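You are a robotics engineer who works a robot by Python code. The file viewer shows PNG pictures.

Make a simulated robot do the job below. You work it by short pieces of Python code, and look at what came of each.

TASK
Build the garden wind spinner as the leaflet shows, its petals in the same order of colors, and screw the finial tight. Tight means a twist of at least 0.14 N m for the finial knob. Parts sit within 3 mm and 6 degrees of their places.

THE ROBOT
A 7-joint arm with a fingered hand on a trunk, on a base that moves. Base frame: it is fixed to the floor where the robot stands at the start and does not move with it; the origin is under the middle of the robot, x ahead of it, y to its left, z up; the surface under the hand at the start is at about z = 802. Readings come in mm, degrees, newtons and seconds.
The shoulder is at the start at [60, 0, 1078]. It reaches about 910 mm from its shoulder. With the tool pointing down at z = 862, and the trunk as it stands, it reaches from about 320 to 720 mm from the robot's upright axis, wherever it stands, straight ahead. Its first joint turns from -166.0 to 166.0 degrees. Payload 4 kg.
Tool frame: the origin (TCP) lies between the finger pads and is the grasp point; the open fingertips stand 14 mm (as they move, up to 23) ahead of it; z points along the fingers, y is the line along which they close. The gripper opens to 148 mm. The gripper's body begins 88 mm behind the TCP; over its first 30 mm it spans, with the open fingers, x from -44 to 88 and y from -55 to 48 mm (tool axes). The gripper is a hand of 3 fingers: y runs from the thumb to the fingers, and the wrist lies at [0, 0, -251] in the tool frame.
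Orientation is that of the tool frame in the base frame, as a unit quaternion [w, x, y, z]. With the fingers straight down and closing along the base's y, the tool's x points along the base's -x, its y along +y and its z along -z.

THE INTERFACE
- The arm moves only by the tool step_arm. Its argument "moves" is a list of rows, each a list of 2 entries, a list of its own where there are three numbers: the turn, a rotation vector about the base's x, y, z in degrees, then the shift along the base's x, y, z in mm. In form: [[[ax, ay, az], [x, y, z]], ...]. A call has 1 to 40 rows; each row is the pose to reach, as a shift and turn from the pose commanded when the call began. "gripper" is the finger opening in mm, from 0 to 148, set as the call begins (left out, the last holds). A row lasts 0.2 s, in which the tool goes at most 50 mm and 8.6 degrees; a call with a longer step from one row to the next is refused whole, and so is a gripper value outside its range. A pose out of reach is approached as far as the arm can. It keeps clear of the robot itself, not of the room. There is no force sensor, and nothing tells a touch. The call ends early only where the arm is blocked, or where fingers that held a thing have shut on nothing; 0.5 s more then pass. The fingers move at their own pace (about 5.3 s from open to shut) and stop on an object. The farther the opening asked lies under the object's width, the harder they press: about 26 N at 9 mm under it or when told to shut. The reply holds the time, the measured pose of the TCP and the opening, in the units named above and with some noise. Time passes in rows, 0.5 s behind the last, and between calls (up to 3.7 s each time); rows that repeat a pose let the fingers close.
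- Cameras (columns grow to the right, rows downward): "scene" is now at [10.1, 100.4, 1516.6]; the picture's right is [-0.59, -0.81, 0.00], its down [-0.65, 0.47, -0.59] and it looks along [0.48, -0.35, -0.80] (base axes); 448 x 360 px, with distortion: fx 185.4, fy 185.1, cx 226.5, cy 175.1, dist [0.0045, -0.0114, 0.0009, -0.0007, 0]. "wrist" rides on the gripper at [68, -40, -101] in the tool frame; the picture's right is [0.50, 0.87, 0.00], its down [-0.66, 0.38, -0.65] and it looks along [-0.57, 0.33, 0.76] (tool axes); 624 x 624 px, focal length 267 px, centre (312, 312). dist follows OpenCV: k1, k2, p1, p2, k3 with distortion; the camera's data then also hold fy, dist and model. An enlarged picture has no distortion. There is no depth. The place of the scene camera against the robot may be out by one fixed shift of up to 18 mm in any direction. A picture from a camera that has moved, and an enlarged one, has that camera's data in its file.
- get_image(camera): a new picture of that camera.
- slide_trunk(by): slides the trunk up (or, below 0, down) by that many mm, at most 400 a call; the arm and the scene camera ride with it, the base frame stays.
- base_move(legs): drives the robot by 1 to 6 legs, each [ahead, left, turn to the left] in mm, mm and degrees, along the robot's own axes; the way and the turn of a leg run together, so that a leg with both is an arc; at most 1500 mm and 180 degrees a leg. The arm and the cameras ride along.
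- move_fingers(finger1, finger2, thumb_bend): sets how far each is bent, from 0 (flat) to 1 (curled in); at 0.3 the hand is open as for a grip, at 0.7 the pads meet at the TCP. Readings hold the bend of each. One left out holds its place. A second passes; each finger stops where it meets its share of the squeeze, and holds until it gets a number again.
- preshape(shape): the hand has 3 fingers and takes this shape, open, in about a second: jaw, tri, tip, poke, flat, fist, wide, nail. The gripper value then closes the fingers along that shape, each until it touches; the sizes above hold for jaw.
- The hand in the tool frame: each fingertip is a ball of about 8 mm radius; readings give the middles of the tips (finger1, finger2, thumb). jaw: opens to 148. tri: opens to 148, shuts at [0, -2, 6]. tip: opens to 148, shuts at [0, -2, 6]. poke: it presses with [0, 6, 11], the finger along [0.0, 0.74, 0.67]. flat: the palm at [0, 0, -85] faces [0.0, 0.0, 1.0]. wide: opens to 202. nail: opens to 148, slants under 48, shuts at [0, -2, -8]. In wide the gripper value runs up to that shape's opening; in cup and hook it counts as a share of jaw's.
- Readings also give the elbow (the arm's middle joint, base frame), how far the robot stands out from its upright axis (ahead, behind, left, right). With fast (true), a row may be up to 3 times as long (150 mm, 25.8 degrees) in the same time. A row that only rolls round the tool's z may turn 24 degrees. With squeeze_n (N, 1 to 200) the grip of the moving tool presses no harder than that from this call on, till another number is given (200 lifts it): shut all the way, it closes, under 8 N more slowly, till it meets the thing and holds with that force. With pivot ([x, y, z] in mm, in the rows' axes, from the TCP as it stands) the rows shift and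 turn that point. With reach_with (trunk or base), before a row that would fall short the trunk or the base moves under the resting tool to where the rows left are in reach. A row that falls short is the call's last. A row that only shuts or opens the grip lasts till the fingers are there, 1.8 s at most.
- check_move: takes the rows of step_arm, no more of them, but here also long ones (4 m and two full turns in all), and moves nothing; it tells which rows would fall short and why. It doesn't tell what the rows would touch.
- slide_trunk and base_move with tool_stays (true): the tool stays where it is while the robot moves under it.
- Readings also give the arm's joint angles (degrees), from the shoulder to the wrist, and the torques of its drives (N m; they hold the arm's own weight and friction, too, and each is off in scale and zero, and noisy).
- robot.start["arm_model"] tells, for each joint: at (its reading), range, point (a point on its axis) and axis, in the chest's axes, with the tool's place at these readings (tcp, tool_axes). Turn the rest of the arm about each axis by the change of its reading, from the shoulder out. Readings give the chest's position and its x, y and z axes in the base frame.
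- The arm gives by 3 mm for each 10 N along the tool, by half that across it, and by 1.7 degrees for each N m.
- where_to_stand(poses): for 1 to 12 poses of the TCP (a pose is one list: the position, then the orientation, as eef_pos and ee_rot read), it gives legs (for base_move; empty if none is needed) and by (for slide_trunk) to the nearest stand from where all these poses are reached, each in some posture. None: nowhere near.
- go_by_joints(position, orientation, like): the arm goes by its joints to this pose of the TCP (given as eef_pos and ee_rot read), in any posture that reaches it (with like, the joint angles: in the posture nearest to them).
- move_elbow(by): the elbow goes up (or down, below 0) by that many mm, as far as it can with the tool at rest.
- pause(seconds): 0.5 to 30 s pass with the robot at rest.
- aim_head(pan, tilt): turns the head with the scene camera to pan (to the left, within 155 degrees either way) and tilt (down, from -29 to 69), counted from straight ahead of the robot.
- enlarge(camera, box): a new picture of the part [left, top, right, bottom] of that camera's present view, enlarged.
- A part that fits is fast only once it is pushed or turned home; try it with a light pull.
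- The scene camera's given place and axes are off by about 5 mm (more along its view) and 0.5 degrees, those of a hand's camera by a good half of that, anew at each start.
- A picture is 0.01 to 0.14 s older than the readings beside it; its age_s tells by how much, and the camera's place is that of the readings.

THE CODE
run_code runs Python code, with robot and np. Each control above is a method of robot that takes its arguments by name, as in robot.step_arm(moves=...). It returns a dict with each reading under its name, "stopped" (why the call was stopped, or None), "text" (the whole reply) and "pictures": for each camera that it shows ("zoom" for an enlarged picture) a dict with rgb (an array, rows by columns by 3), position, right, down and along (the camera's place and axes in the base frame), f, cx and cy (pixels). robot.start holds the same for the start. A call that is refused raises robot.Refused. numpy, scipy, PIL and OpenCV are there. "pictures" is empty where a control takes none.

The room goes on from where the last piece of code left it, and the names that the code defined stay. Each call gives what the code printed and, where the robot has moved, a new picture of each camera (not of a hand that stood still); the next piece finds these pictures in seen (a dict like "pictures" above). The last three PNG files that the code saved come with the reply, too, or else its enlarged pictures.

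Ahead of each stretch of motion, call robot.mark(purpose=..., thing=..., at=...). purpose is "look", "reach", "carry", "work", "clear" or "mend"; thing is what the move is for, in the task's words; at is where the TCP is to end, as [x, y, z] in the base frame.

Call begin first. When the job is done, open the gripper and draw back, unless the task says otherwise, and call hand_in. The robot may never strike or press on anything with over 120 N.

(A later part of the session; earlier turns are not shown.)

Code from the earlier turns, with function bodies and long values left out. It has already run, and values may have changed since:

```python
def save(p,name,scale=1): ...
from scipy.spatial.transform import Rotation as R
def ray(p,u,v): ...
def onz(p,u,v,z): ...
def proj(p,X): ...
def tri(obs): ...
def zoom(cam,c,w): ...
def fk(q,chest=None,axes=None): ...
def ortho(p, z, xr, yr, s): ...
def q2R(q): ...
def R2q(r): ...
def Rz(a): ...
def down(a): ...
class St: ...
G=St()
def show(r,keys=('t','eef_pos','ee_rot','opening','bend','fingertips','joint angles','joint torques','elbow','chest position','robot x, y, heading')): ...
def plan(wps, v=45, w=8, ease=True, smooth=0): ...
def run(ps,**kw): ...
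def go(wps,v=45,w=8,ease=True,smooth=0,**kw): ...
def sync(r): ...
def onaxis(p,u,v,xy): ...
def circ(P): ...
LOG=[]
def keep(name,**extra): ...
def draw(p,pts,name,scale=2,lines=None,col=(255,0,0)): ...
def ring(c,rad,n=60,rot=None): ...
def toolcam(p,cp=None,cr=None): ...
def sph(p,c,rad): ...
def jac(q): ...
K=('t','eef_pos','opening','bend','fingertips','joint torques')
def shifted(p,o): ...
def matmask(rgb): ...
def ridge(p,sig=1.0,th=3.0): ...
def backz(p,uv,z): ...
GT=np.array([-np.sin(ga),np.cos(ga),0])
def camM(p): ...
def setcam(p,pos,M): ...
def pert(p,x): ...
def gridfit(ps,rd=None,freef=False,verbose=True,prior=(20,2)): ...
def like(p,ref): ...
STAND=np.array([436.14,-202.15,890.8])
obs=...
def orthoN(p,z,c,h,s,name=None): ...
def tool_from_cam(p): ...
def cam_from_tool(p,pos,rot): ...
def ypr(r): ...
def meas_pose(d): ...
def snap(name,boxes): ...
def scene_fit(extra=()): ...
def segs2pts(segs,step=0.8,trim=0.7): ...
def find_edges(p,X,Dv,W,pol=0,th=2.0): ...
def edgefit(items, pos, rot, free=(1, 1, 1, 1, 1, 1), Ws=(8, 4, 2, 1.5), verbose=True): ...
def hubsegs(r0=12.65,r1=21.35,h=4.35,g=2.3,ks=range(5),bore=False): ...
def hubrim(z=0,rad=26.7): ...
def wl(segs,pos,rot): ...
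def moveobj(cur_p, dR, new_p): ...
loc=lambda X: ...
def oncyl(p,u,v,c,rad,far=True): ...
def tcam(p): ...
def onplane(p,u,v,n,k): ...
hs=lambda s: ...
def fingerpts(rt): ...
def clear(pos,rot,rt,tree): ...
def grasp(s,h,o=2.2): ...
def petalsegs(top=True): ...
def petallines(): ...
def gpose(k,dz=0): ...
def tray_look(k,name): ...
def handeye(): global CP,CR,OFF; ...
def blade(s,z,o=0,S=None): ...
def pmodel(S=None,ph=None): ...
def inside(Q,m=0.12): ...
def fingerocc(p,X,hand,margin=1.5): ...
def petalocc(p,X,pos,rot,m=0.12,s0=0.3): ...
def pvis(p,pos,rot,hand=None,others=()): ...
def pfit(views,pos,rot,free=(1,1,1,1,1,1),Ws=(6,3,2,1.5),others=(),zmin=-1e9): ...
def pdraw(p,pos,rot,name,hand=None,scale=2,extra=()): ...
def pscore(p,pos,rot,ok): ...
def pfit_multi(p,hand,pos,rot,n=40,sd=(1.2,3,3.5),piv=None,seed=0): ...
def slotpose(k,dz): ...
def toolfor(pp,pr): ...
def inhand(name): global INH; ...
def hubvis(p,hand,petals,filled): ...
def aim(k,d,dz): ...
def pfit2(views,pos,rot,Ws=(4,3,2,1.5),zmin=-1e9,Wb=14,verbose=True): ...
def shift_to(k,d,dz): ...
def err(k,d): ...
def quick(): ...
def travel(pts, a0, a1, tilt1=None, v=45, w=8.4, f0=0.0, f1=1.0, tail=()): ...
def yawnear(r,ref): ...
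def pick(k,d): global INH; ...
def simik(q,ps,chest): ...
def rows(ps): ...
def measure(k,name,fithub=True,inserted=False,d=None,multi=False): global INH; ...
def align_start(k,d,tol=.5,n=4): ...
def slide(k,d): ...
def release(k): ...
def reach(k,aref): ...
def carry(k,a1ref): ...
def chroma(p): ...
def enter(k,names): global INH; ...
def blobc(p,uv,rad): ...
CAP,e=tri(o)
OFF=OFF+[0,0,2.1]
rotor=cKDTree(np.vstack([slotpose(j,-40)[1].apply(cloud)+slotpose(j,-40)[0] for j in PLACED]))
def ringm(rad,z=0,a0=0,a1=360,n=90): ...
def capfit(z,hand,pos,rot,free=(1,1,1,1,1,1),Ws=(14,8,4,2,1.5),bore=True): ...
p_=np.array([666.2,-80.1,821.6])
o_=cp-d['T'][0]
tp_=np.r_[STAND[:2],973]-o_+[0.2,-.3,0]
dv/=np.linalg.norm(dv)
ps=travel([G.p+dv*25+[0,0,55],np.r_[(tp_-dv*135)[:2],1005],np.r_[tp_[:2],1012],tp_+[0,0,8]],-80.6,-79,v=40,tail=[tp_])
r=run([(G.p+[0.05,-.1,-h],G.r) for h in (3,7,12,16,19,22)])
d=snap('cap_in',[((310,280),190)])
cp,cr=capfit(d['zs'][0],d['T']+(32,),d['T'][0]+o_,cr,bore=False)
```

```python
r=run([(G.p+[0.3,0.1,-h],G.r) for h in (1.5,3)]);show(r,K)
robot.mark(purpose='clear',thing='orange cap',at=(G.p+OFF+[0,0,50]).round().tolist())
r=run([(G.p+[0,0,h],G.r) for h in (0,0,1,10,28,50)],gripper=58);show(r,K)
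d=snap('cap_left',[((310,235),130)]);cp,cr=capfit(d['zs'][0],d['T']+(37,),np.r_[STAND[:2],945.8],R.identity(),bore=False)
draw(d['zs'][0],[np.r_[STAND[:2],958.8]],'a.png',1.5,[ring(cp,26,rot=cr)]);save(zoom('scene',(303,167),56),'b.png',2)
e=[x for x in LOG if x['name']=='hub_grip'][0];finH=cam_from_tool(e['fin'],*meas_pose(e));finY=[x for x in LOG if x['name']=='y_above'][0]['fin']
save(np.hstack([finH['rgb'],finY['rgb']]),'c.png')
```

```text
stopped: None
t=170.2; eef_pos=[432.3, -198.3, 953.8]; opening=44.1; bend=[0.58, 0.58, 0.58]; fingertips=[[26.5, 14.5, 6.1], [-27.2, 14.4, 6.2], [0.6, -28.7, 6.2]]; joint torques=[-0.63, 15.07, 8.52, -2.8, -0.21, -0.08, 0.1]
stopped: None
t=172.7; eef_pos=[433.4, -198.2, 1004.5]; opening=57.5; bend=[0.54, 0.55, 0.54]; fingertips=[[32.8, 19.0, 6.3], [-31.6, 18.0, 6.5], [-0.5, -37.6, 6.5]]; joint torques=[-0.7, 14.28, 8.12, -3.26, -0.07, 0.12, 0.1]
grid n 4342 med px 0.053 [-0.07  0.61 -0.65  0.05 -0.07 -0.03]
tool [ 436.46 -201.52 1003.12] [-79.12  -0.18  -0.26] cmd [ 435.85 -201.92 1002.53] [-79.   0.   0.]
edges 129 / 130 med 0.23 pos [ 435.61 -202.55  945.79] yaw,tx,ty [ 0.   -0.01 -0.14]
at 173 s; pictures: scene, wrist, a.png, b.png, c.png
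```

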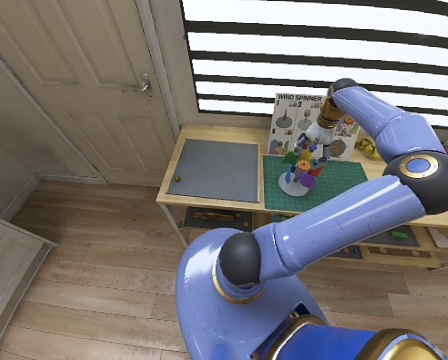

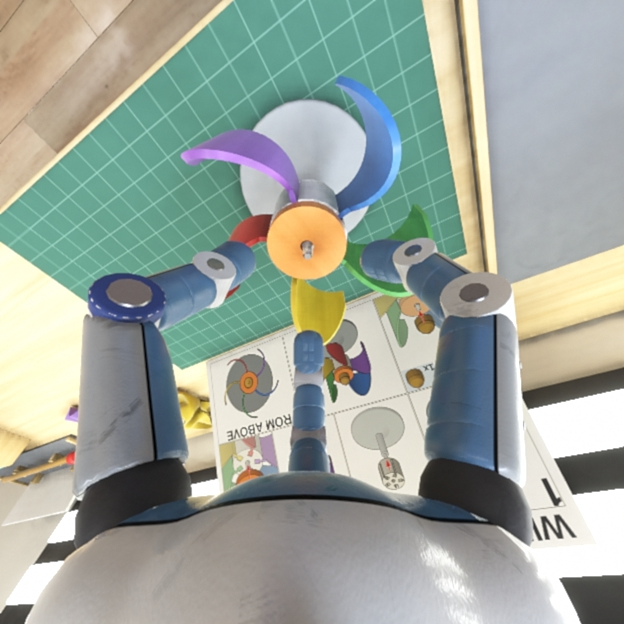

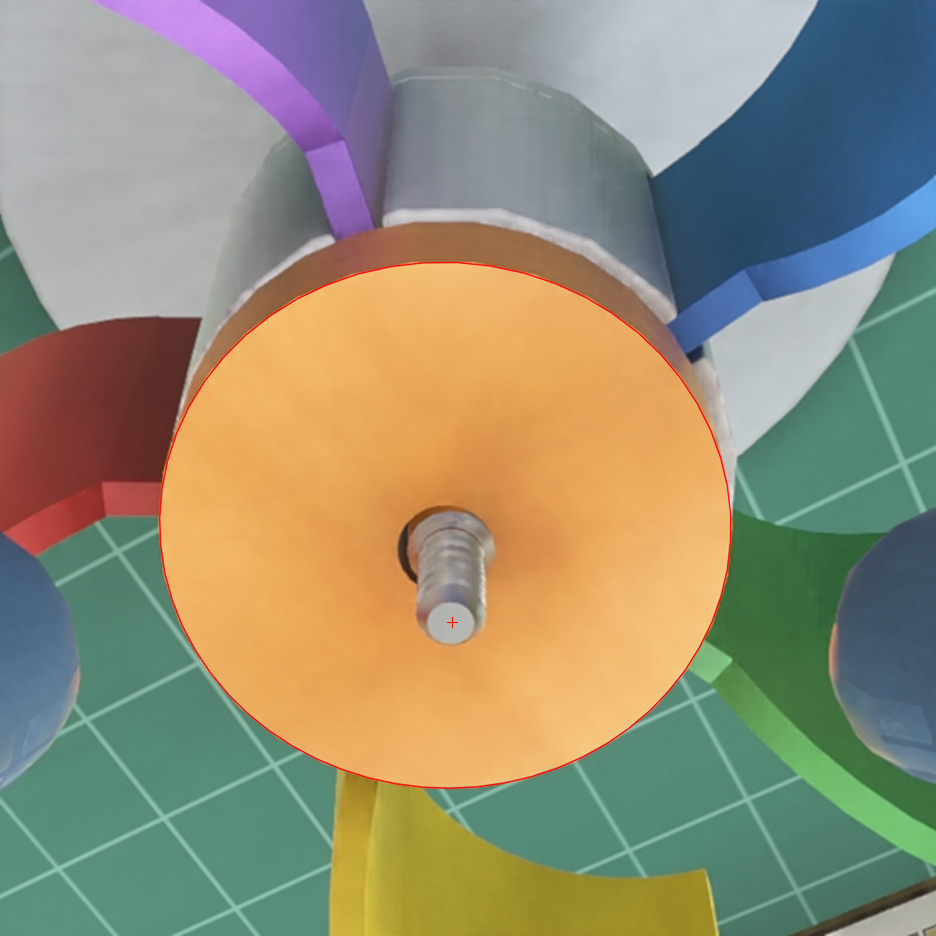

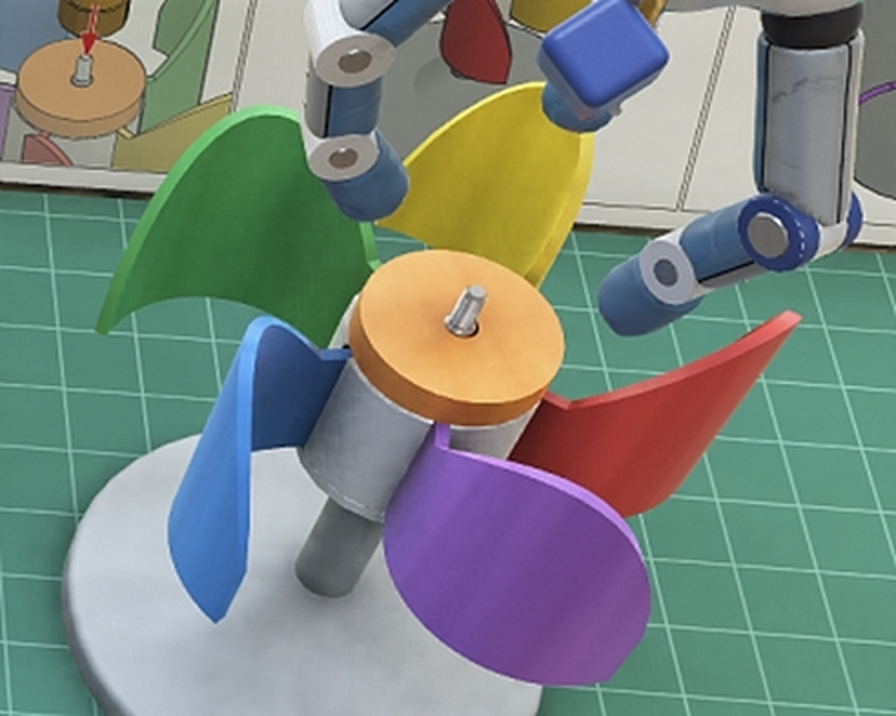

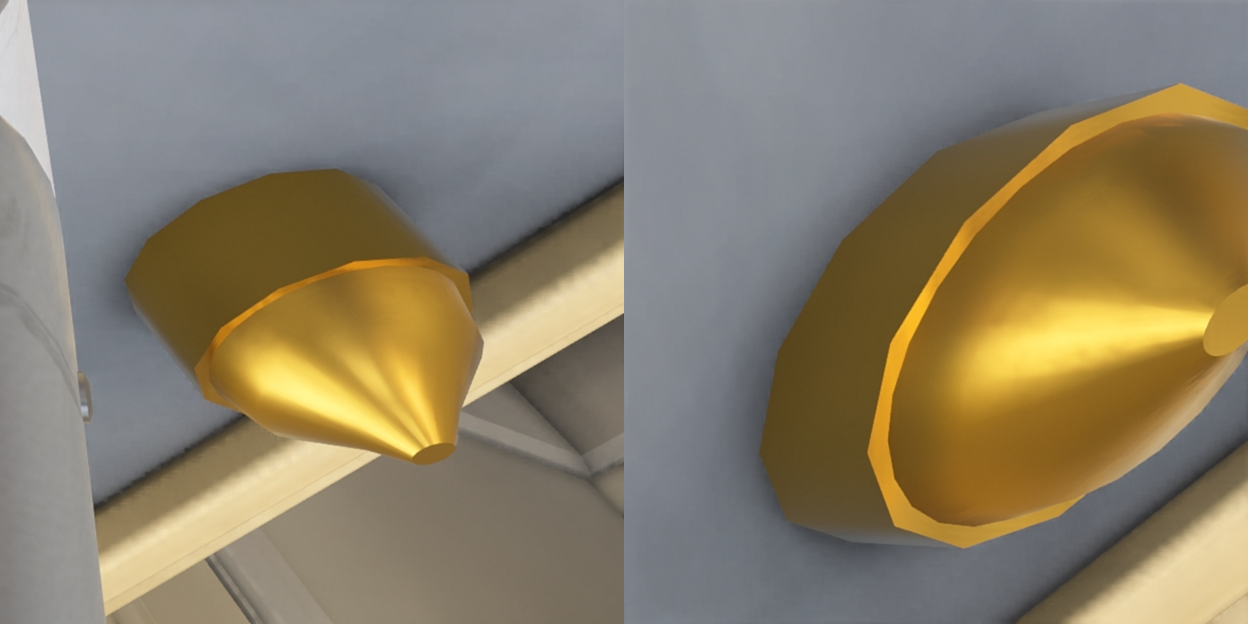

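```python
X,e=tri([(finH,433,453.5),(finY,606,320),obs['fin'][0],obs['fin'][1]]);print(X,e);FIN=X
P=[onz(finY,u-624,v,808) for u,v in [(940,150),(843,240),(778,355),(759,457),(791,522)]];print(circ(P))
for zz in (822,824,826): print(zz,circ([onz(finY,u-624,v,zz) for u,v in [(1181,84),(1070,127),(965,223),(890,345),(867,453),(893,526),(964,548),(1060,517)]])[:2])
print('t',X@GT,'rim',onz(finY,1020-624,622,808)@GT,onz(finY,623,443,808)@GT)
for zz in (961,963,966):print(zz,[min(min(clear(np.r_[STAND[:2],zz],down(a),rt,rotor)) for a in range(0,24,2)) for rt in (19,22,25,28)])
tp_=np.r_[FIN[:2],824.];robot.mark(purpose='reach',thing='finial',at=(tp_+OFF).round().tolist())
dv=(tp_-G.p)*[1,1,0];dv/=np.linalg.norm(dv)
ps=travel([np.r_[(G.p+dv*115)[:2],1006],tp_+[0,0,85],tp_+[0,0,34]],-79,-20.6,f1=.9)
c=robot.check_move(moves=rows(ps+[(tp_,ps[-1][1])]));print(c['text']);assert 'every row is in reach' in c['text']
r=run(ps,gripper=40);show(r)
d=keep('fin_above');mp,mr=meas_pose(d);z=cam_from_tool(zoom('wrist',(310,265),104),mp,mr);d['z']=z
draw(z,[FIN],'a.png',1.5,[ring(np.r_[FIN[:2],824],13.5)])
```

```text
[598.33 313.85 837.35] [0.35, 0.58, 0.66, 0.23]
(array([598.82, 314.14]), np.float64(14.000885929428), array([ 0.02, -0.  , -0.08,  0.11, -0.04]))
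822 (array([598.81, 314.25]), np.float64(14.093577350890218))
824 (array([599.46, 312.83]), np.float64(13.937833978180036))
826 (array([600.11, 311.41]), np.float64(13.782090605509866))
t 503.9055025465606 rim 533.351208445755 533.5187997397318
961 [10.8, 9.4, 7.1, 4.9]
963 [12.8, 10.7, 8.5, 6.3]
966 [15.1, 12.9, 10.7, 8.5]
every row is in reach
fingertips at the last pose, as now bent (base frame): [[572.0, 347.0, 818.0], [632.0, 324.0, 818.0], [583.0, 283.0, 818.0]]
stopped: None
t=176.1; eef_pos=[596.4, 316.7, 857.1]; ee_rot=[0.001, 0.179, 0.984, 0.002]; opening=37.7; bend=[0.59, 0.59, 0.6]; fingertips=[[24.2, 14.3, 6.2], [-24.0, 14.3, 6.0], [-0.5, -27.8, 6.5]]; joint angles=[-134.0, -61.0, -113.1, 99.4, -62.3, 65.1, -8.1]; joint torques=[-0.49, 17.59, 9.88, -2.03, -0.12, -0.07, 0.1]; elbow=[420.7, 68.9, 1230.4]; chest position=[80.7, 148.2, 1077.9]; robot x, y, heading=[79.5, 149.8, 20.2]
at 176 s; pictures: scene, wrist, a.png
```

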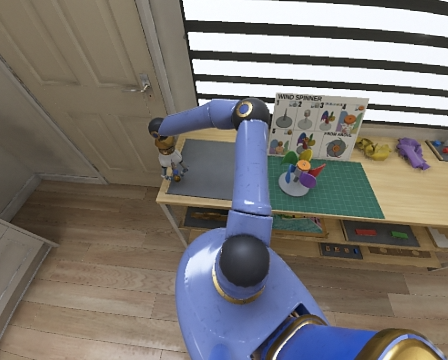

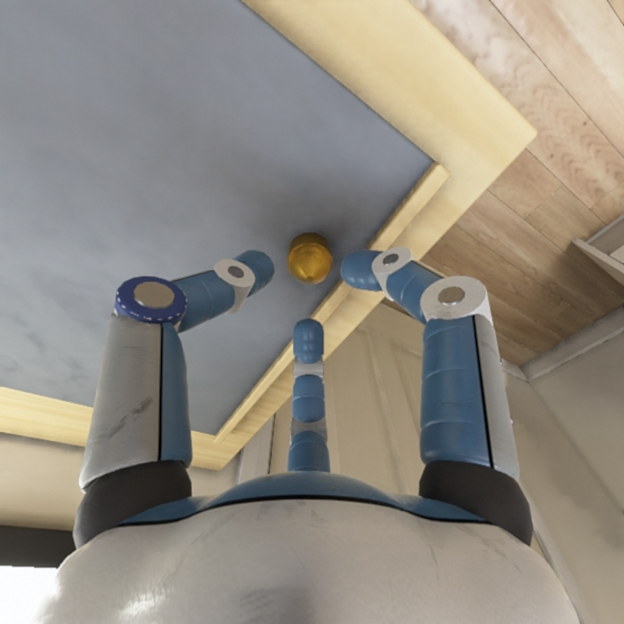

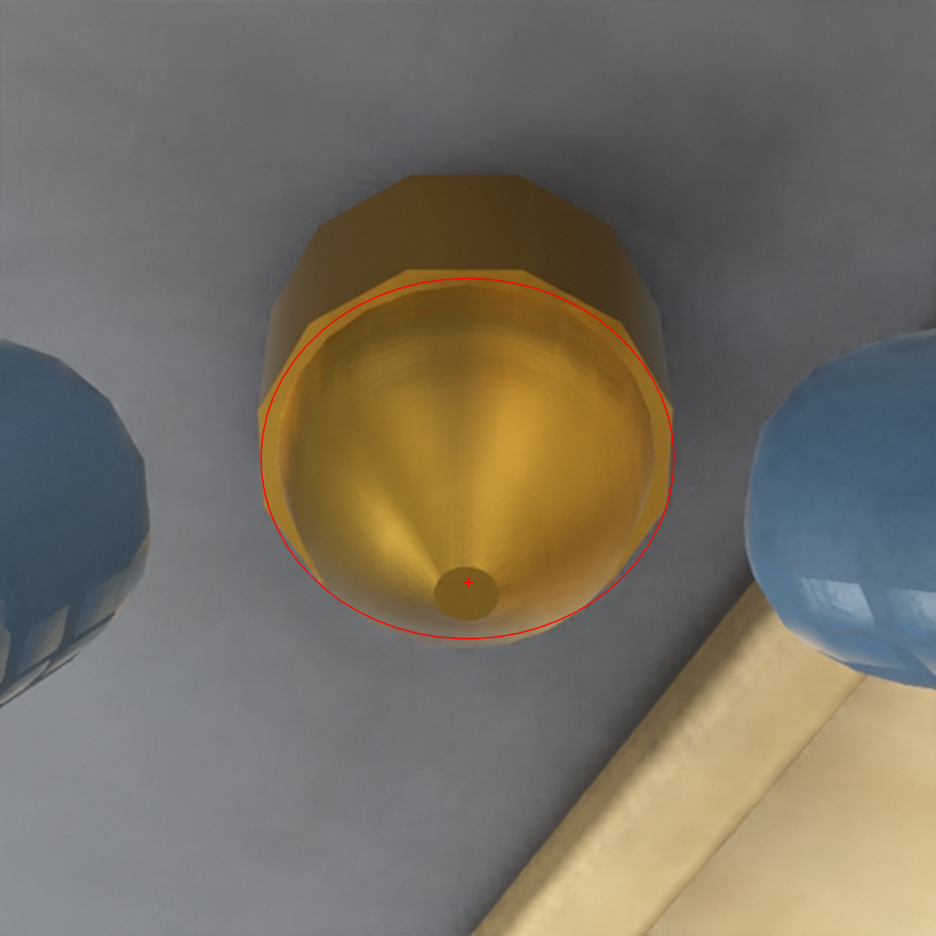

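```python
FH=dict(p=14.,t=30.)
def poly(z,rad=14.): return [Rz(15+30*i).apply([rad,0,z]) for i in range(13)]
def finlines(): return [np.array(poly(0)),np.array(poly(FH['p'])),ring([0,0,FH['t']],2)]
def finfit(z,hand,pos,rot,free=(1,1,1,1,1,1),Ws=(12,8,5,3,2,1.5),verbose=True):
    dv=rot.inv().apply(z['position']-pos);dv[2]=0;dv/=np.linalg.norm(dv);S=[]
    for zz,lim in ((0,.55),(FH['p'],-.35)):
        Q=poly(zz);S+=[(Q[i],Q[i+1]) for i in range(12) if (Q[i]+Q[i+1])@dv/27>lim]
    P,D=segs2pts(S,.5);ok=~fingerocc(z,rot.apply(P)+pos,hand,0);P2,D2=ringm(2.,FH['t'],n=40)
    return edgefit([(z,P[ok],D[ok],0),(z,P2,D2,0)],pos,rot,free,Ws,verbose)
fp,fr=finfit(z,(mp,mr,28),np.r_[FIN[:2],808],Rz(9.4));print('tip z',onaxis(z,466/1.5,594/1.5,fp))
p_=np.r_[fp[:2]+.6*(G.p-mp)[:2],823.5]
r=run([(p_+[0,0,h],G.r) for h in (24,11,3,0)]);show(r,K)
r=run([(G.p,G.r)]*4,gripper=0,squeeze_n=12);show(r,K)
robot.mark(purpose='carry',thing='finial',at=(np.r_[STAND[:2],973]+OFF).round().tolist())
r=run([(G.p+[0,0,h],G.r) for h in (5,18,40)]);show(r,K)
d=keep('fin_lift');mp,mr=meas_pose(d);z=cam_from_tool(zoom('wrist',(310,297),104),mp,mr);d['z']=z
fp,fr=finfit(z,(mp,mr,19),mp+[0,0,-15],fr);print(fp-mp);draw(z,None,'a.png',1.5,wl(finlines(),fp,fr))
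INH=(mr.inv().apply(fp-mp),mr.inv()*fr)
```

```text
edges 160 / 160 med 0.09 pos [598.77 313.79 808.19] yaw,tx,ty [ 9.32 -0.01 -0.2 ]
tip z [598.77 313.78 838.  ]
stopped: None
t=177.2; eef_pos=[596.5, 318.7, 823.8]; opening=37.7; bend=[0.59, 0.59, 0.6]; fingertips=[[24.2, 14.3, 6.2], [-24.0, 14.3, 6.0], [-0.5, -27.8, 6.5]]; joint torques=[-0.29, 17.64, 9.53, -1.67, -0.09, -0.07, 0.07]
stopped: None
t=179.0; eef_pos=[596.6, 318.7, 823.6]; opening=22.5; bend=[0.64, 0.65, 0.64]; fingertips=[[15.8, 8.9, 5.8], [-16.0, 9.9, 5.9], [0.1, -17.4, 5.8]]; joint torques=[-0.54, 17.79, 9.56, -2.06, -0.01, -0.01, 0.05]
stopped: None
t=180.1; eef_pos=[595.9, 317.4, 865.4]; opening=22.5; bend=[0.64, 0.65, 0.64]; fingertips=[[15.8, 8.9, 5.8], [-16.0, 9.9, 5.9], [0.1, -17.4, 5.8]]; joint torques=[-0.89, 16.87, 9.25, -2.45, -0.01, 0.08, 0.01]
edges 133 / 136 med 0.11 pos [598.19 313.34 850.23] yaw,tx,ty [ 9.63 -0.28 -0.59]
[ -0.3   -0.04 -14.36]
at 180 s; pictures: scene, wrist, a.png
```

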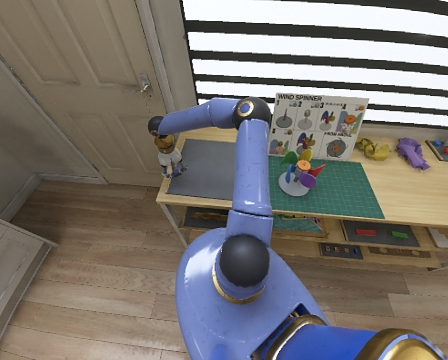

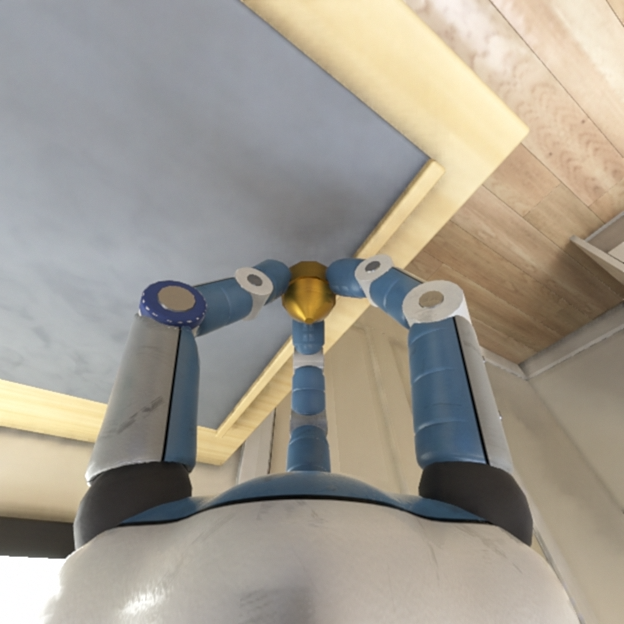

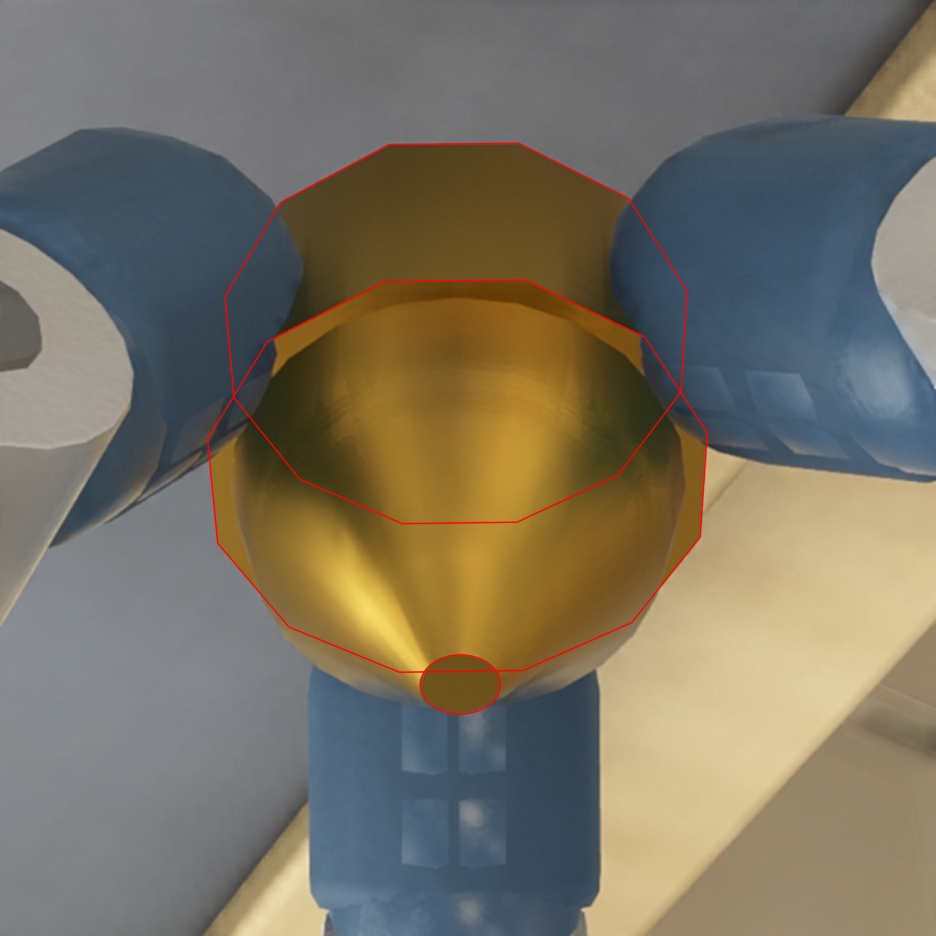

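```python
A0=60.
tp_=np.r_[STAND[:2],961]-down(A0).apply(INH[0])+[0.2,-.4,0];dv=(tp_-G.p)*[1,1,0];dv/=np.linalg.norm(dv)
ps=travel([G.p+dv*40+[0,0,45],np.r_[(tp_-dv*130)[:2],1003],np.r_[tp_[:2],1008],tp_+[0,0,7]],-20.6,A0,v=44,f1=.92,tail=[tp_])
sim=simik(G.last['joint angles'],ps+[(tp_,down(A0-10*i)) for i in range(1,37)],np.array(G.last['chest position']));print(sim[len(ps)-1::6])
c=robot.check_move(moves=rows(ps));print(c['text']);assert 'every row is in reach' in c['text'] and sim[:,9].min()>1120
r=run(ps);show(r)
def finlook(name,guess=None,rt=19,free=(1,1,1,1,1,1)):
    d=snap(name,[((310,297),104)]);Tp,Tr=d['T'];z=d['zs'][0];g=guess or (Tp+Tr.apply(INH[0]),Tr*INH[1])
    fp,fr=finfit(z,(Tp,Tr,rt),*g,free=free);d['fin']=(fp,fr);d['inh']=(Tr.inv().apply(fp-Tp),Tr.inv()*fr)
    print('>> finial off axis',(fp-STAND)[:2],'bottom z',round(fp[2],2),'in hand',d['inh'][0],np.degrees((d['inh'][1]*INH[1].inv()).as_rotvec()))
    draw(z,None,'a.png',1.2,wl(finlines(),fp,fr));return d
d=finlook('fin_hover');save(zoom('scene',(305,163),50),'b.png',2)
```

```text
[[ -78.68  -73.67  -80.    100.66  -72.01   96.41 -148.2   113.1  -173.91 1178.72]
 [ -77.82  -67.45  -85.16  100.66  -66.97   90.31  -90.48  111.14 -162.25 1209.98]
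 [ -77.59  -59.81  -91.68  100.66  -60.48   83.22  -33.99  113.9  -144.39 1246.39]
 [ -78.7   -50.91 -100.08  100.66  -52.13   75.5    20.78  124.18 -119.08 1285.31]
 [ -82.23  -41.66 -110.87  100.66  -41.99   68.22   73.66  143.18  -87.82 1320.89]
 [ -88.87  -33.78 -123.82  100.67  -31.33   62.73  125.57  167.23  -56.51 1346.54]
 [ -97.71  -28.45 -137.48  100.68  -21.96   59.47  178.16  190.08  -30.91 1361.23]]
every row is in reach
fingertips at the last pose, as now bent (base frame): [[418.0, -207.0, 970.0], [434.0, -180.0, 970.0], [450.0, -207.0, 970.0]]
stopped: None
t=183.7; eef_pos=[433.4, -198.5, 974.7]; ee_rot=[-0.002, -0.499, 0.867, -0.001]; opening=22.2; bend=[0.64, 0.65, 0.64]; fingertips=[[16.9, 8.5, 5.6], [-16.0, 9.9, 5.9], [0.1, -17.4, 5.8]]; joint angles=[-59.0, -69.2, -85.2, 96.5, -68.8, 92.2, -153.1]; joint torques=[-0.39, 16.36, 10.82, -1.45, -0.18, -0.14, 0.08]; elbow=[113.2, -145.5, 1200.6]; chest position=[80.6, 148.0, 1078.2]; robot x, y, heading=[79.5, 149.8, 20.2]
grid n 3347 med px 0.06 [-0.03 -0.21  0.39  0.11 -0.09  0.04]
tool [ 435.69 -202.39  975.22] [59.92  0.04  0.05] cmd [ 436.31 -202.18  975.35] [60.  0.  0.]
edges 136 / 136 med 0.15 pos [ 435.75 -203.07  960.87] yaw,tx,ty [91.25  0.04 -0.39]
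>> finial off axis [-0.39 -0.92] bottom z 960.87 in hand [ 0.55 -0.41 14.35] [ 0.08  0.28 -0.99]
at 184 s; pictures: scene, wrist, a.png, b.png
```

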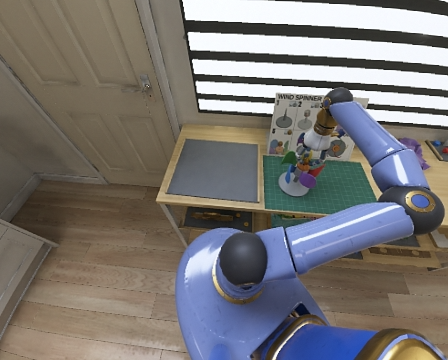

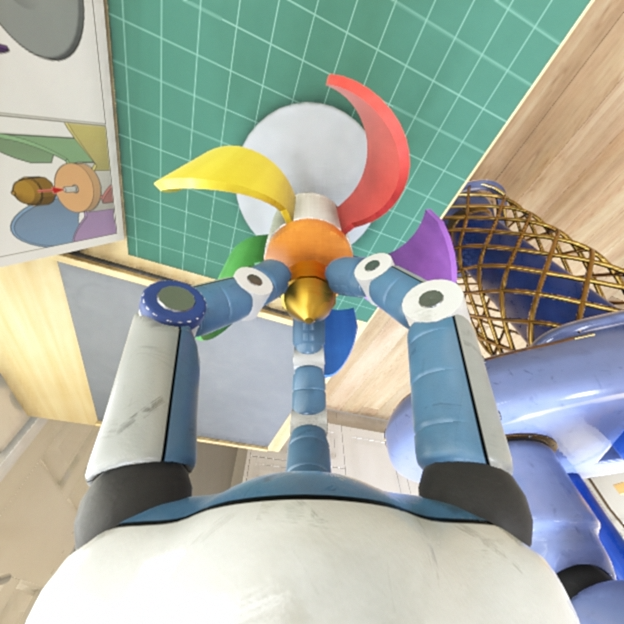

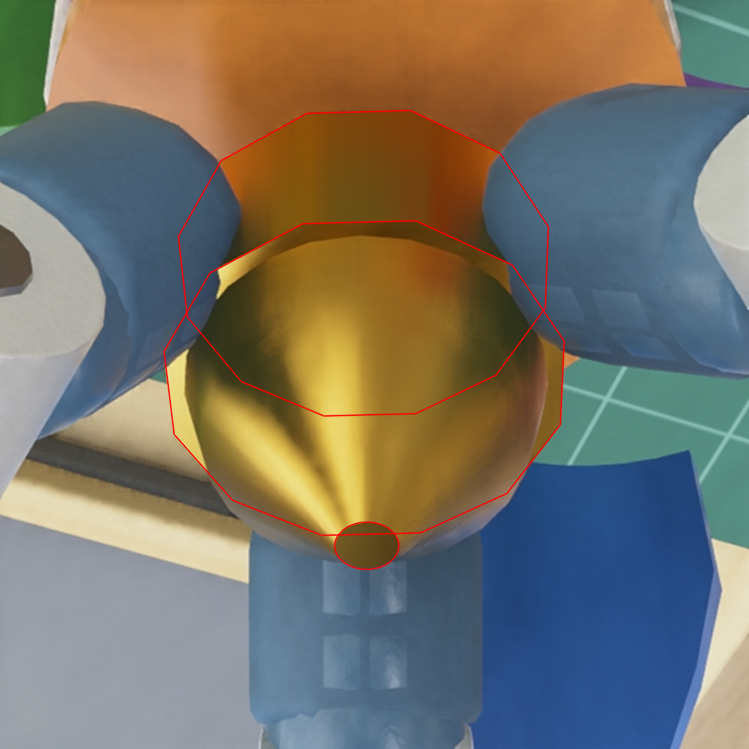

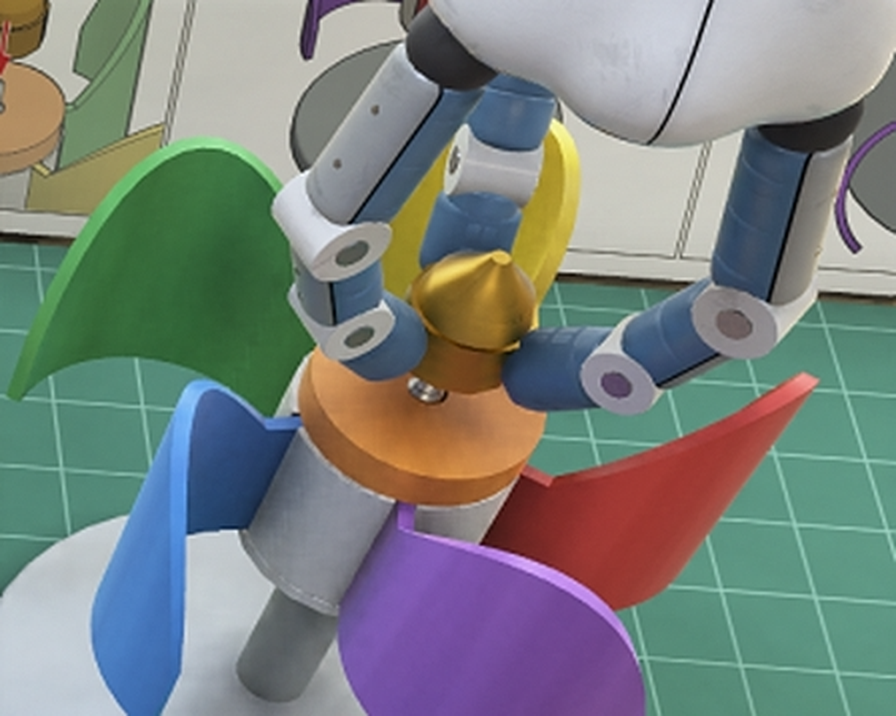

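```python
INH=d['inh'];p_=G.p+[0.3,0.75,0]
r=run([(p_+[0,0,-h],G.r) for h in (1,2.5,4,5.5)]);show(r,K)
d=finlook('fin_on')
```

```text
stopped: None
t=184.7; eef_pos=[433.4, -197.5, 969.9]; opening=22.2; bend=[0.64, 0.65, 0.64]; fingertips=[[15.8, 9.3, 5.4], [-16.0, 9.9, 5.9], [0.1, -17.4, 5.8]]; joint torques=[-0.54, 16.31, 10.98, -1.46, -0.14, -0.14, 0.09]
grid n 3337 med px 0.05 [-0.13 -0.24  0.29  0.07 -0.    0.01]
tool [ 435.94 -202.03  970.13] [59.89  0.    0.02] cmd [ 436.61 -201.43  969.85] [60.  0.  0.]
edges 134 / 135 med 0.17 pos [ 436.13 -202.66  955.82] yaw,tx,ty [90.34 -0.05 -0.07]
>> finial off axis [-0.01 -0.51] bottom z 955.82 in hand [ 0.44 -0.48 14.31] [-0.28  0.23  0.87]
at 185 s; pictures: scene, wrist, a.png
```

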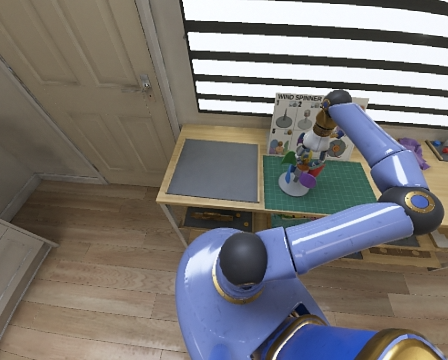

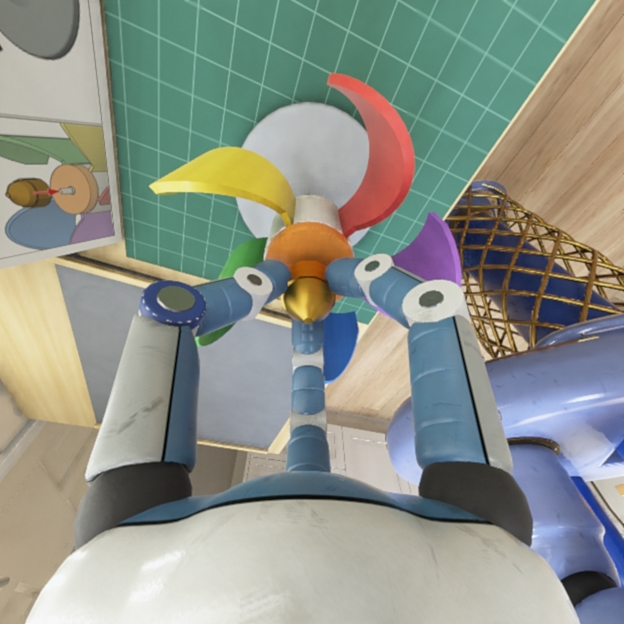

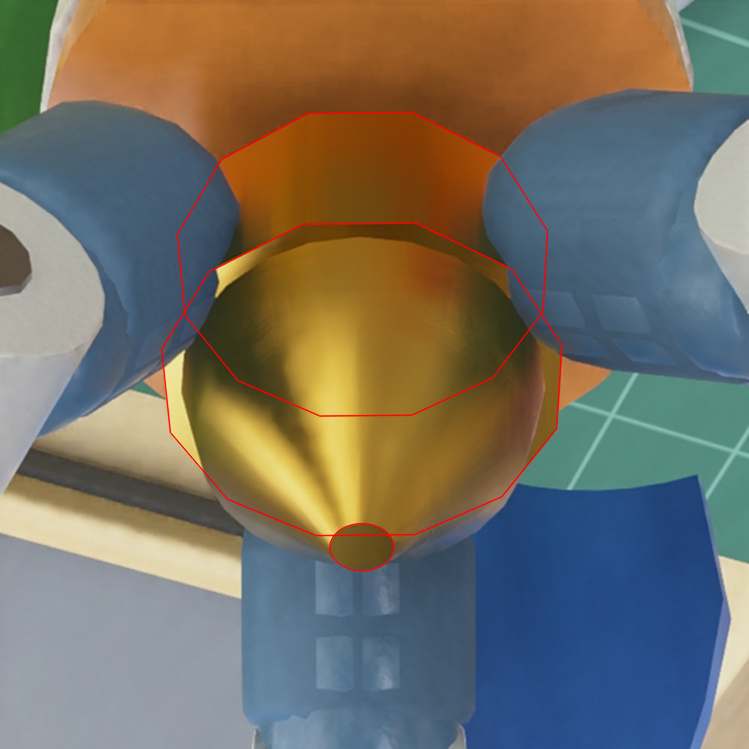

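```python
for i in range(3):
    r=run([(G.p+[0,0.1,-h],G.r) for h in (1.5,3)]);show(r,K);d=finlook('fin_on')
    if d['T'][0][2]-G.p[2]>1.0: break
```

```text
stopped: None
t=185.3; eef_pos=[433.8, -197.4, 969.3]; opening=22.2; bend=[0.64, 0.65, 0.64]; fingertips=[[15.8, 9.3, 5.4], [-16.0, 9.9, 5.9], [0.1, -17.4, 5.8]]; joint torques=[-0.29, 16.78, 11.19, -1.65, -0.33, -0.24, 0.08]
grid n 3277 med px 0.049 [ 0.   -0.25 -1.1   0.09 -0.05  0.02]
tool [ 435.9  -202.15  967.01] [59.89  0.02  0.03] cmd [ 436.61 -201.33  966.85] [60.  0.  0.]
edges 133 / 135 med 0.15 pos [ 436.05 -202.7   952.74] yaw,tx,ty [90.22 -0.08 -0.05]
>> finial off axis [-0.09 -0.55] bottom z 952.74 in hand [ 0.4  -0.41 14.27] [-0.26  0.26  1.  ]
stopped: None
t=185.9; eef_pos=[433.4, -197.8, 965.2]; opening=22.1; bend=[0.65, 0.65, 0.64]; fingertips=[[15.8, 9.3, 5.4], [-16.0, 9.9, 5.9], [0.1, -17.4, 5.8]]; joint torques=[-0.27, 15.97, 9.96, -1.26, -0.17, -0.29, 0.1]
grid n 3305 med px 0.048 [-0.06  0.23  0.67  0.05 -0.06  0.01]
tool [ 435.76 -201.74  965.35] [59.88 -0.04 -0.  ] cmd [ 436.61 -201.23  963.85] [60.  0.  0.]
edges 133 / 135 med 0.14 pos [ 435.93 -202.29  951.37] yaw,tx,ty [90.1  -0.16 -0.08]
>> finial off axis [-0.21 -0.14] bottom z 951.37 in hand [ 0.38 -0.42 13.98] [-0.25  0.29  1.11]
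at 186 s; pictures: scene, wrist, a.png
```

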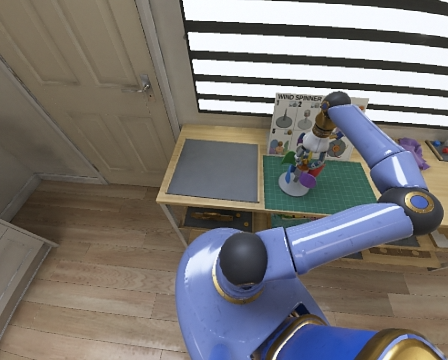

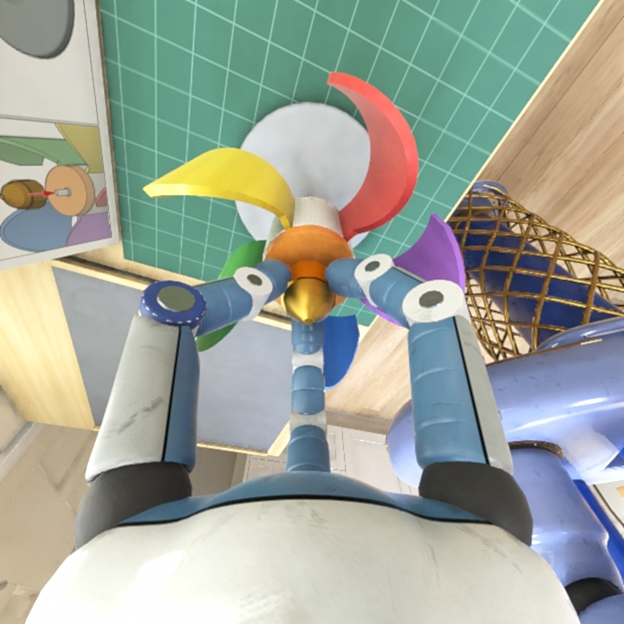

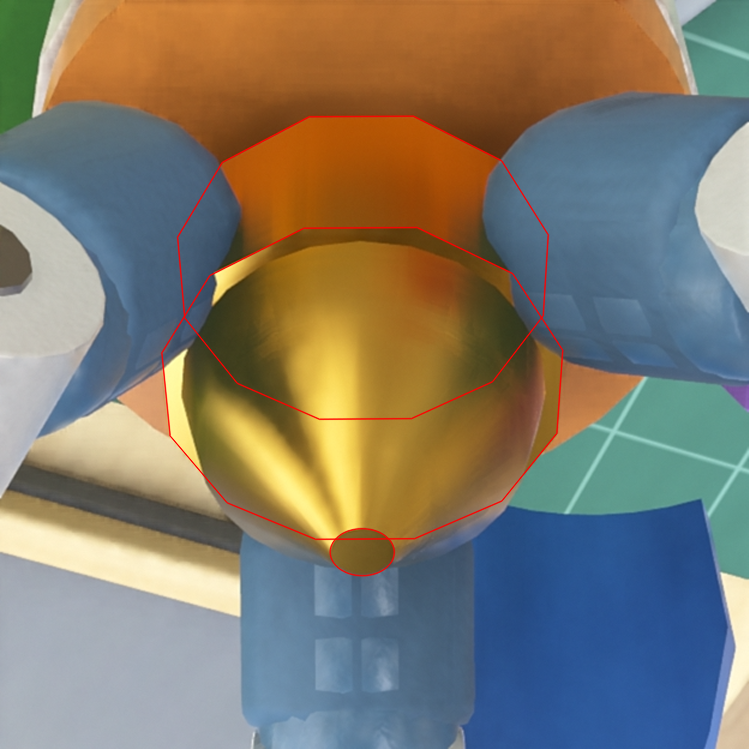

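```python
robot.mark(purpose='work',thing='finial',at=(np.r_[STAND[:2],960]+OFF).round().tolist())
G.a=60.
def centre(a,ecc=1.):
    te=np.array([np.interp(a,[-170,-79,60],[.1,-.15,-.7]),np.interp(a,[-170,-79,60],[.3,.35,-.6])])
    return STAND[:2]-te-ecc*down(a).apply(INH[0])[:2]
def turn(da,dz=0,w=20,ecc=1.,**kw):
    n=int(np.ceil(abs(da)/w));z0=G.p[2];ps=[]
    for i in range(1,n+1):
        a=G.a+da*i/n;ps.append((np.r_[centre(a,ecc),z0+dz*i/n],down(a)))
    r=run(ps,**kw);G.a=yawnear(G.r,G.a+da);return r
def tq(r):
    print('t',r['t'],'stopped',r['stopped'],'yaw',round(yawnear(q2R(r['ee_rot']),G.a),2),'cmd',round(G.a,2),'z',r['eef_pos'][2],'open',r['opening'],'q',r['joint angles'],'tau',r['joint torques'],'tips',r['fingertips'])
try: r=turn(-160,-.6)
except robot.Refused as ex: print(ex);r=turn(-160,-.6,w=8.4)
tq(r);d=finlook('fin_t1')
```

```text
t 187.9 stopped None yaw -100.3 cmd -100.0 z 964.6 open 22.8 q [-61.3, -50.4, -105.6, 96.9, -50.7, 73.5, -3.0] tau [-0.41, 14.01, 7.29, -2.43, -0.02, -0.28, 0.11] tips [[17.0, 9.3, 5.0], [-16.0, 9.9, 5.9], [0.1, -17.4, 5.8]]
grid n 3605 med px 0.048 [ 0.23 -0.18  0.13 -0.05  0.03  0.05]
tool [ 436.24 -202.61  964.68] [-100.26   -0.13   -0.04] cmd [ 436.54 -203.1   963.25] [-100.    0.    0.]
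edges 131 / 135 med 0.12 pos [ 435.86 -201.9   951.01] yaw,tx,ty [-67.92   0.11   0.01]
>> finial off axis [-0.28  0.25] bottom z 951.01 in hand [ 0.66 -0.52 13.67] [-0.29  0.46 -1.01]
at 188 s; pictures: scene, wrist, a.png
```

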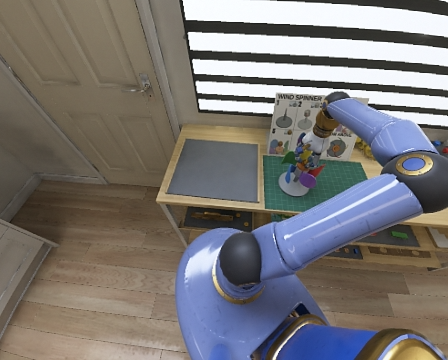

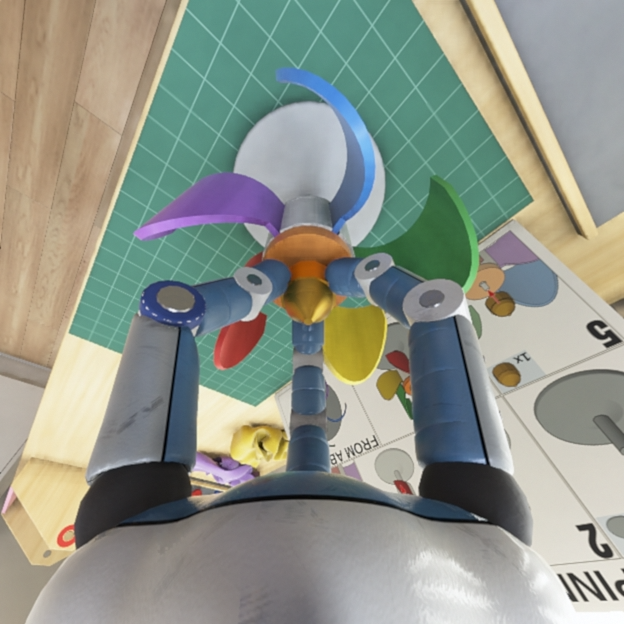

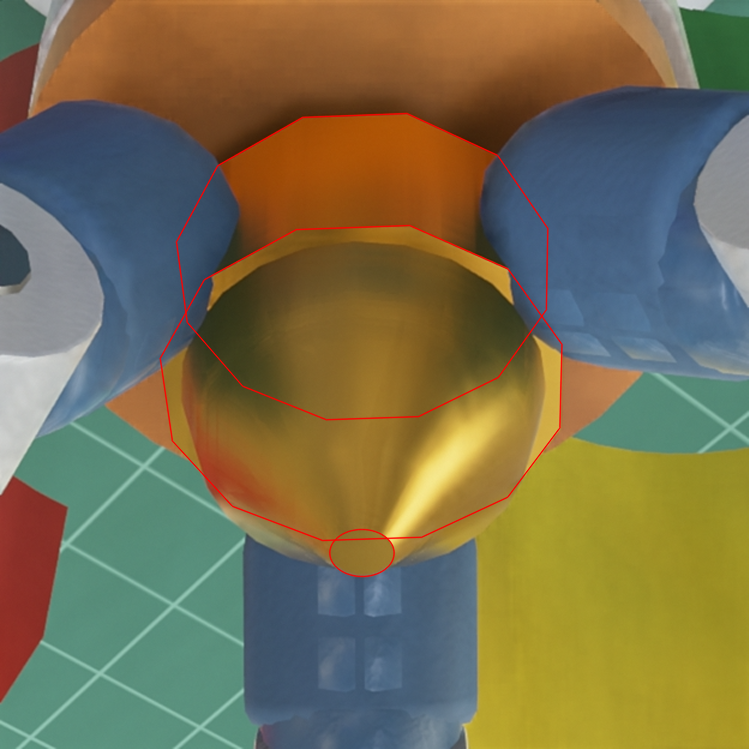

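```python
r=turn(-172,-.45,w=22);tq(r);d=finlook('fin_t2')
```

```text
t 189.9 stopped None yaw -272.43 cmd -272.0 z 964.2 open 22.7 q [-73.2, -34.8, -130.7, 97.5, -29.7, 61.5, 154.5] tau [-0.32, 13.95, 3.21, -3.17, -0.52, 0.0, 0.1] tips [[16.2, 9.2, 5.3], [-15.6, 7.8, 6.4], [0.3, -18.8, 6.0]]
grid n 4228 med px 0.047 [-0.08  0.49 -0.32 -0.01  0.01  0.08]
tool [ 435.5  -201.88  964.24] [87.63 -0.1   0.1 ] cmd [ 435.65 -201.88  962.8 ] [88.  0.  0.]
edges 133 / 135 med 0.12 pos [ 436.05 -202.28  950.4 ] yaw,tx,ty [119.02  -0.11  -0.12]
>> finial off axis [-0.09 -0.13] bottom z 950.4 in hand [ 0.36 -0.59 13.84] [-0.16  0.23 -0.06]
at 190 s; pictures: scene, wrist, a.png
```

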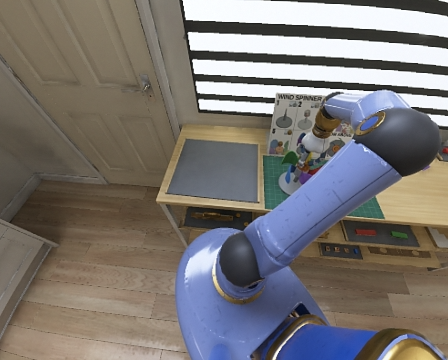

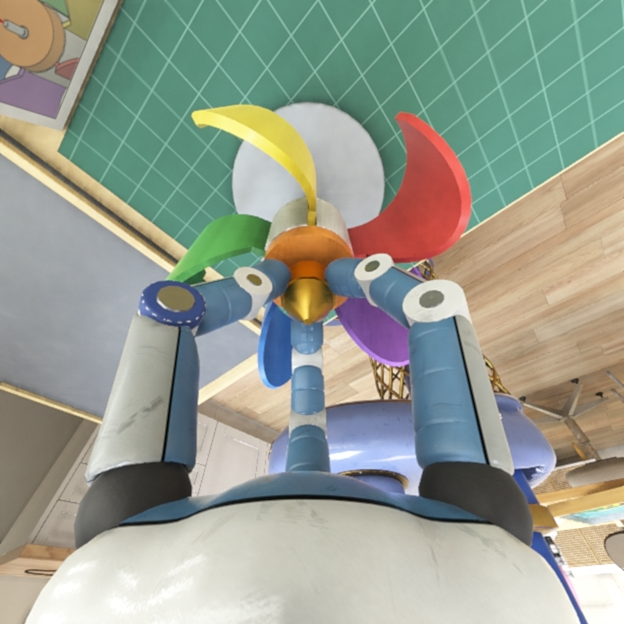

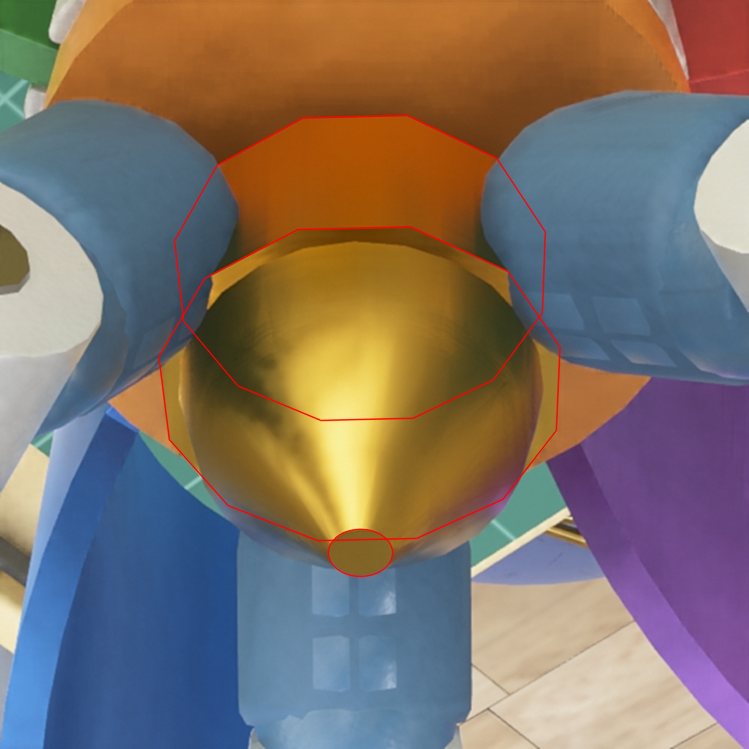

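```python
def regrip(d,back=330,sq=12):
    global INH
    fp,fr=d['fin'];zt=fp[2]+15.2;n=int(np.ceil(back/23.6))
    ps=[(np.r_[G.p[:2],G.p[2]+1.2],G.r)]*2+[(np.r_[centre(G.a+back*i/n,0),zt],down(G.a+back*i/n)) for i in range(1,n+1)]
    r=run(ps,gripper=38);G.a=yawnear(G.r,G.a+back);assert not r['stopped'],r['stopped']
    r=run([(G.p,G.r)]*3,gripper=0,squeeze_n=sq);tq(r)
    ya=fr.as_euler('zxy',degrees=True)[0];d=finlook('fin_grip',guess=(fp,Rz(ya+30*round((G.a+30-ya)/30))));INH=d['inh'];return d
for i in range(2):
    d=regrip(d);r=turn(-330,-1.3,w=22.5);tq(r);d=finlook('fin_t')
    if r['joint torques'][6]>.18 or r['stopped']: break
```

```text
t 195.9 stopped None yaw 57.9 cmd 58.0 z 965.6 open 23.4 q [-59.0, -69.7, -86.2, 96.9, -69.2, 91.3, -151.0] tau [-0.44, 18.34, 13.03, -2.06, -0.34, -0.26, 0.05] tips [[17.4, 9.4, 5.6], [-15.5, 9.2, 6.2], [-0.1, -18.7, 5.1]]
grid n 3262 med px 0.052 [ 0.16  0.51  0.12 -0.05  0.02 -0.02]
tool [ 436.09 -202.19  965.  ] [57.93  0.22  0.14] cmd [ 436.83 -201.56  965.6 ] [58.  0.  0.]
edges 136 / 136 med 0.22 pos [ 435.9  -202.32  950.47] yaw,tx,ty [88.96 -0.14 -0.06]
>> finial off axis [-0.24 -0.17] bottom z 950.47 in hand [ 0.24  0.04 14.53] [-0.02  0.43  0.31]
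t 199.3 stopped None yaw -272.27 cmd -272.0 z 964.9 open 23.3 q [-73.9, -34.6, -131.6, 97.3, -29.1, 61.6, 153.9] tau [-0.71, 16.84, 5.59, -4.63, -0.23, -0.46, 0.05] tips [[17.4, 9.4, 5.6], [-15.5, 9.2, 6.2], [0.1, -17.6, 5.3]]
grid n 4255 med px 0.046 [-0.57  0.25 -0.51 -0.04  0.01  0.06]
tool [ 435.8  -202.34  963.94] [87.8  -0.04  0.24] cmd [ 436.09 -202.21  964.3 ] [88.  0.  0.]
edges 135 / 136 med 0.15 pos [ 436.05 -202.29  949.48] yaw,tx,ty [119.46  -0.12  -0.1 ]
>> finial off axis [-0.09 -0.14] bottom z 949.48 in hand [-0.08 -0.31 14.46] [-0.02 -0.13 -0.63]
t 204.8 stopped None yaw 58.15 cmd 58.0 z 965.3 open 23.2 q [-59.2, -69.3, -86.6, 96.8, -69.0, 91.0, -151.2] tau [-0.3, 16.92, 11.32, -1.65, -0.18, 0.01, 0.08] tips [[17.2, 10.3, 5.3], [-14.7, 9.1, 4.8], [0.0, -18.8, 5.7]]
grid n 3246 med px 0.051 [-0.36  0.26 -0.12  0.01  0.02 -0.03]
tool [ 436.83 -202.    965.04] [58.08  0.21  0.22] cmd [ 436.83 -201.56  964.68] [58.  0.  0.]
edges 132 / 132 med 0.19 pos [ 435.92 -202.28  949.47] yaw,tx,ty [89.56 -0.18 -0.05]
>> finial off axis [-0.22 -0.13] bottom z 949.47 in hand [ 0.74  0.55 15.58] [ 0.08 -0.01 -0.46]
t 208.2 stopped None yaw -272.27 cmd -272.0 z 963.8 open 23.0 q [-74.8, -34.2, -133.0, 97.0, -27.8, 61.5, 153.0] tau [-0.79, 15.9, 5.6, -4.44, -0.19, -0.4, 0.07] tips [[16.3, 9.8, 5.9], [-14.0, 9.2, 5.9], [0.0, -17.7, 4.0]]
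grid n 4230 med px 0.046 [-0.25  0.39  0.74 -0.04  0.06  0.04]
tool [ 436.77 -201.75  964.22] [87.78  0.31  0.15] cmd [ 436.61 -201.73  963.38] [88.  0.  0.]
edges 130 / 131 med 0.13 pos [ 436.04 -202.27  948.57] yaw,tx,ty [119.7   -0.11  -0.09]
>> finial off axis [-0.1  -0.12] bottom z 948.57 in hand [ 0.63  0.66 15.64] [-0.18  0.23 -0.45]
at 208 s; pictures: scene, wrist, a.png
```

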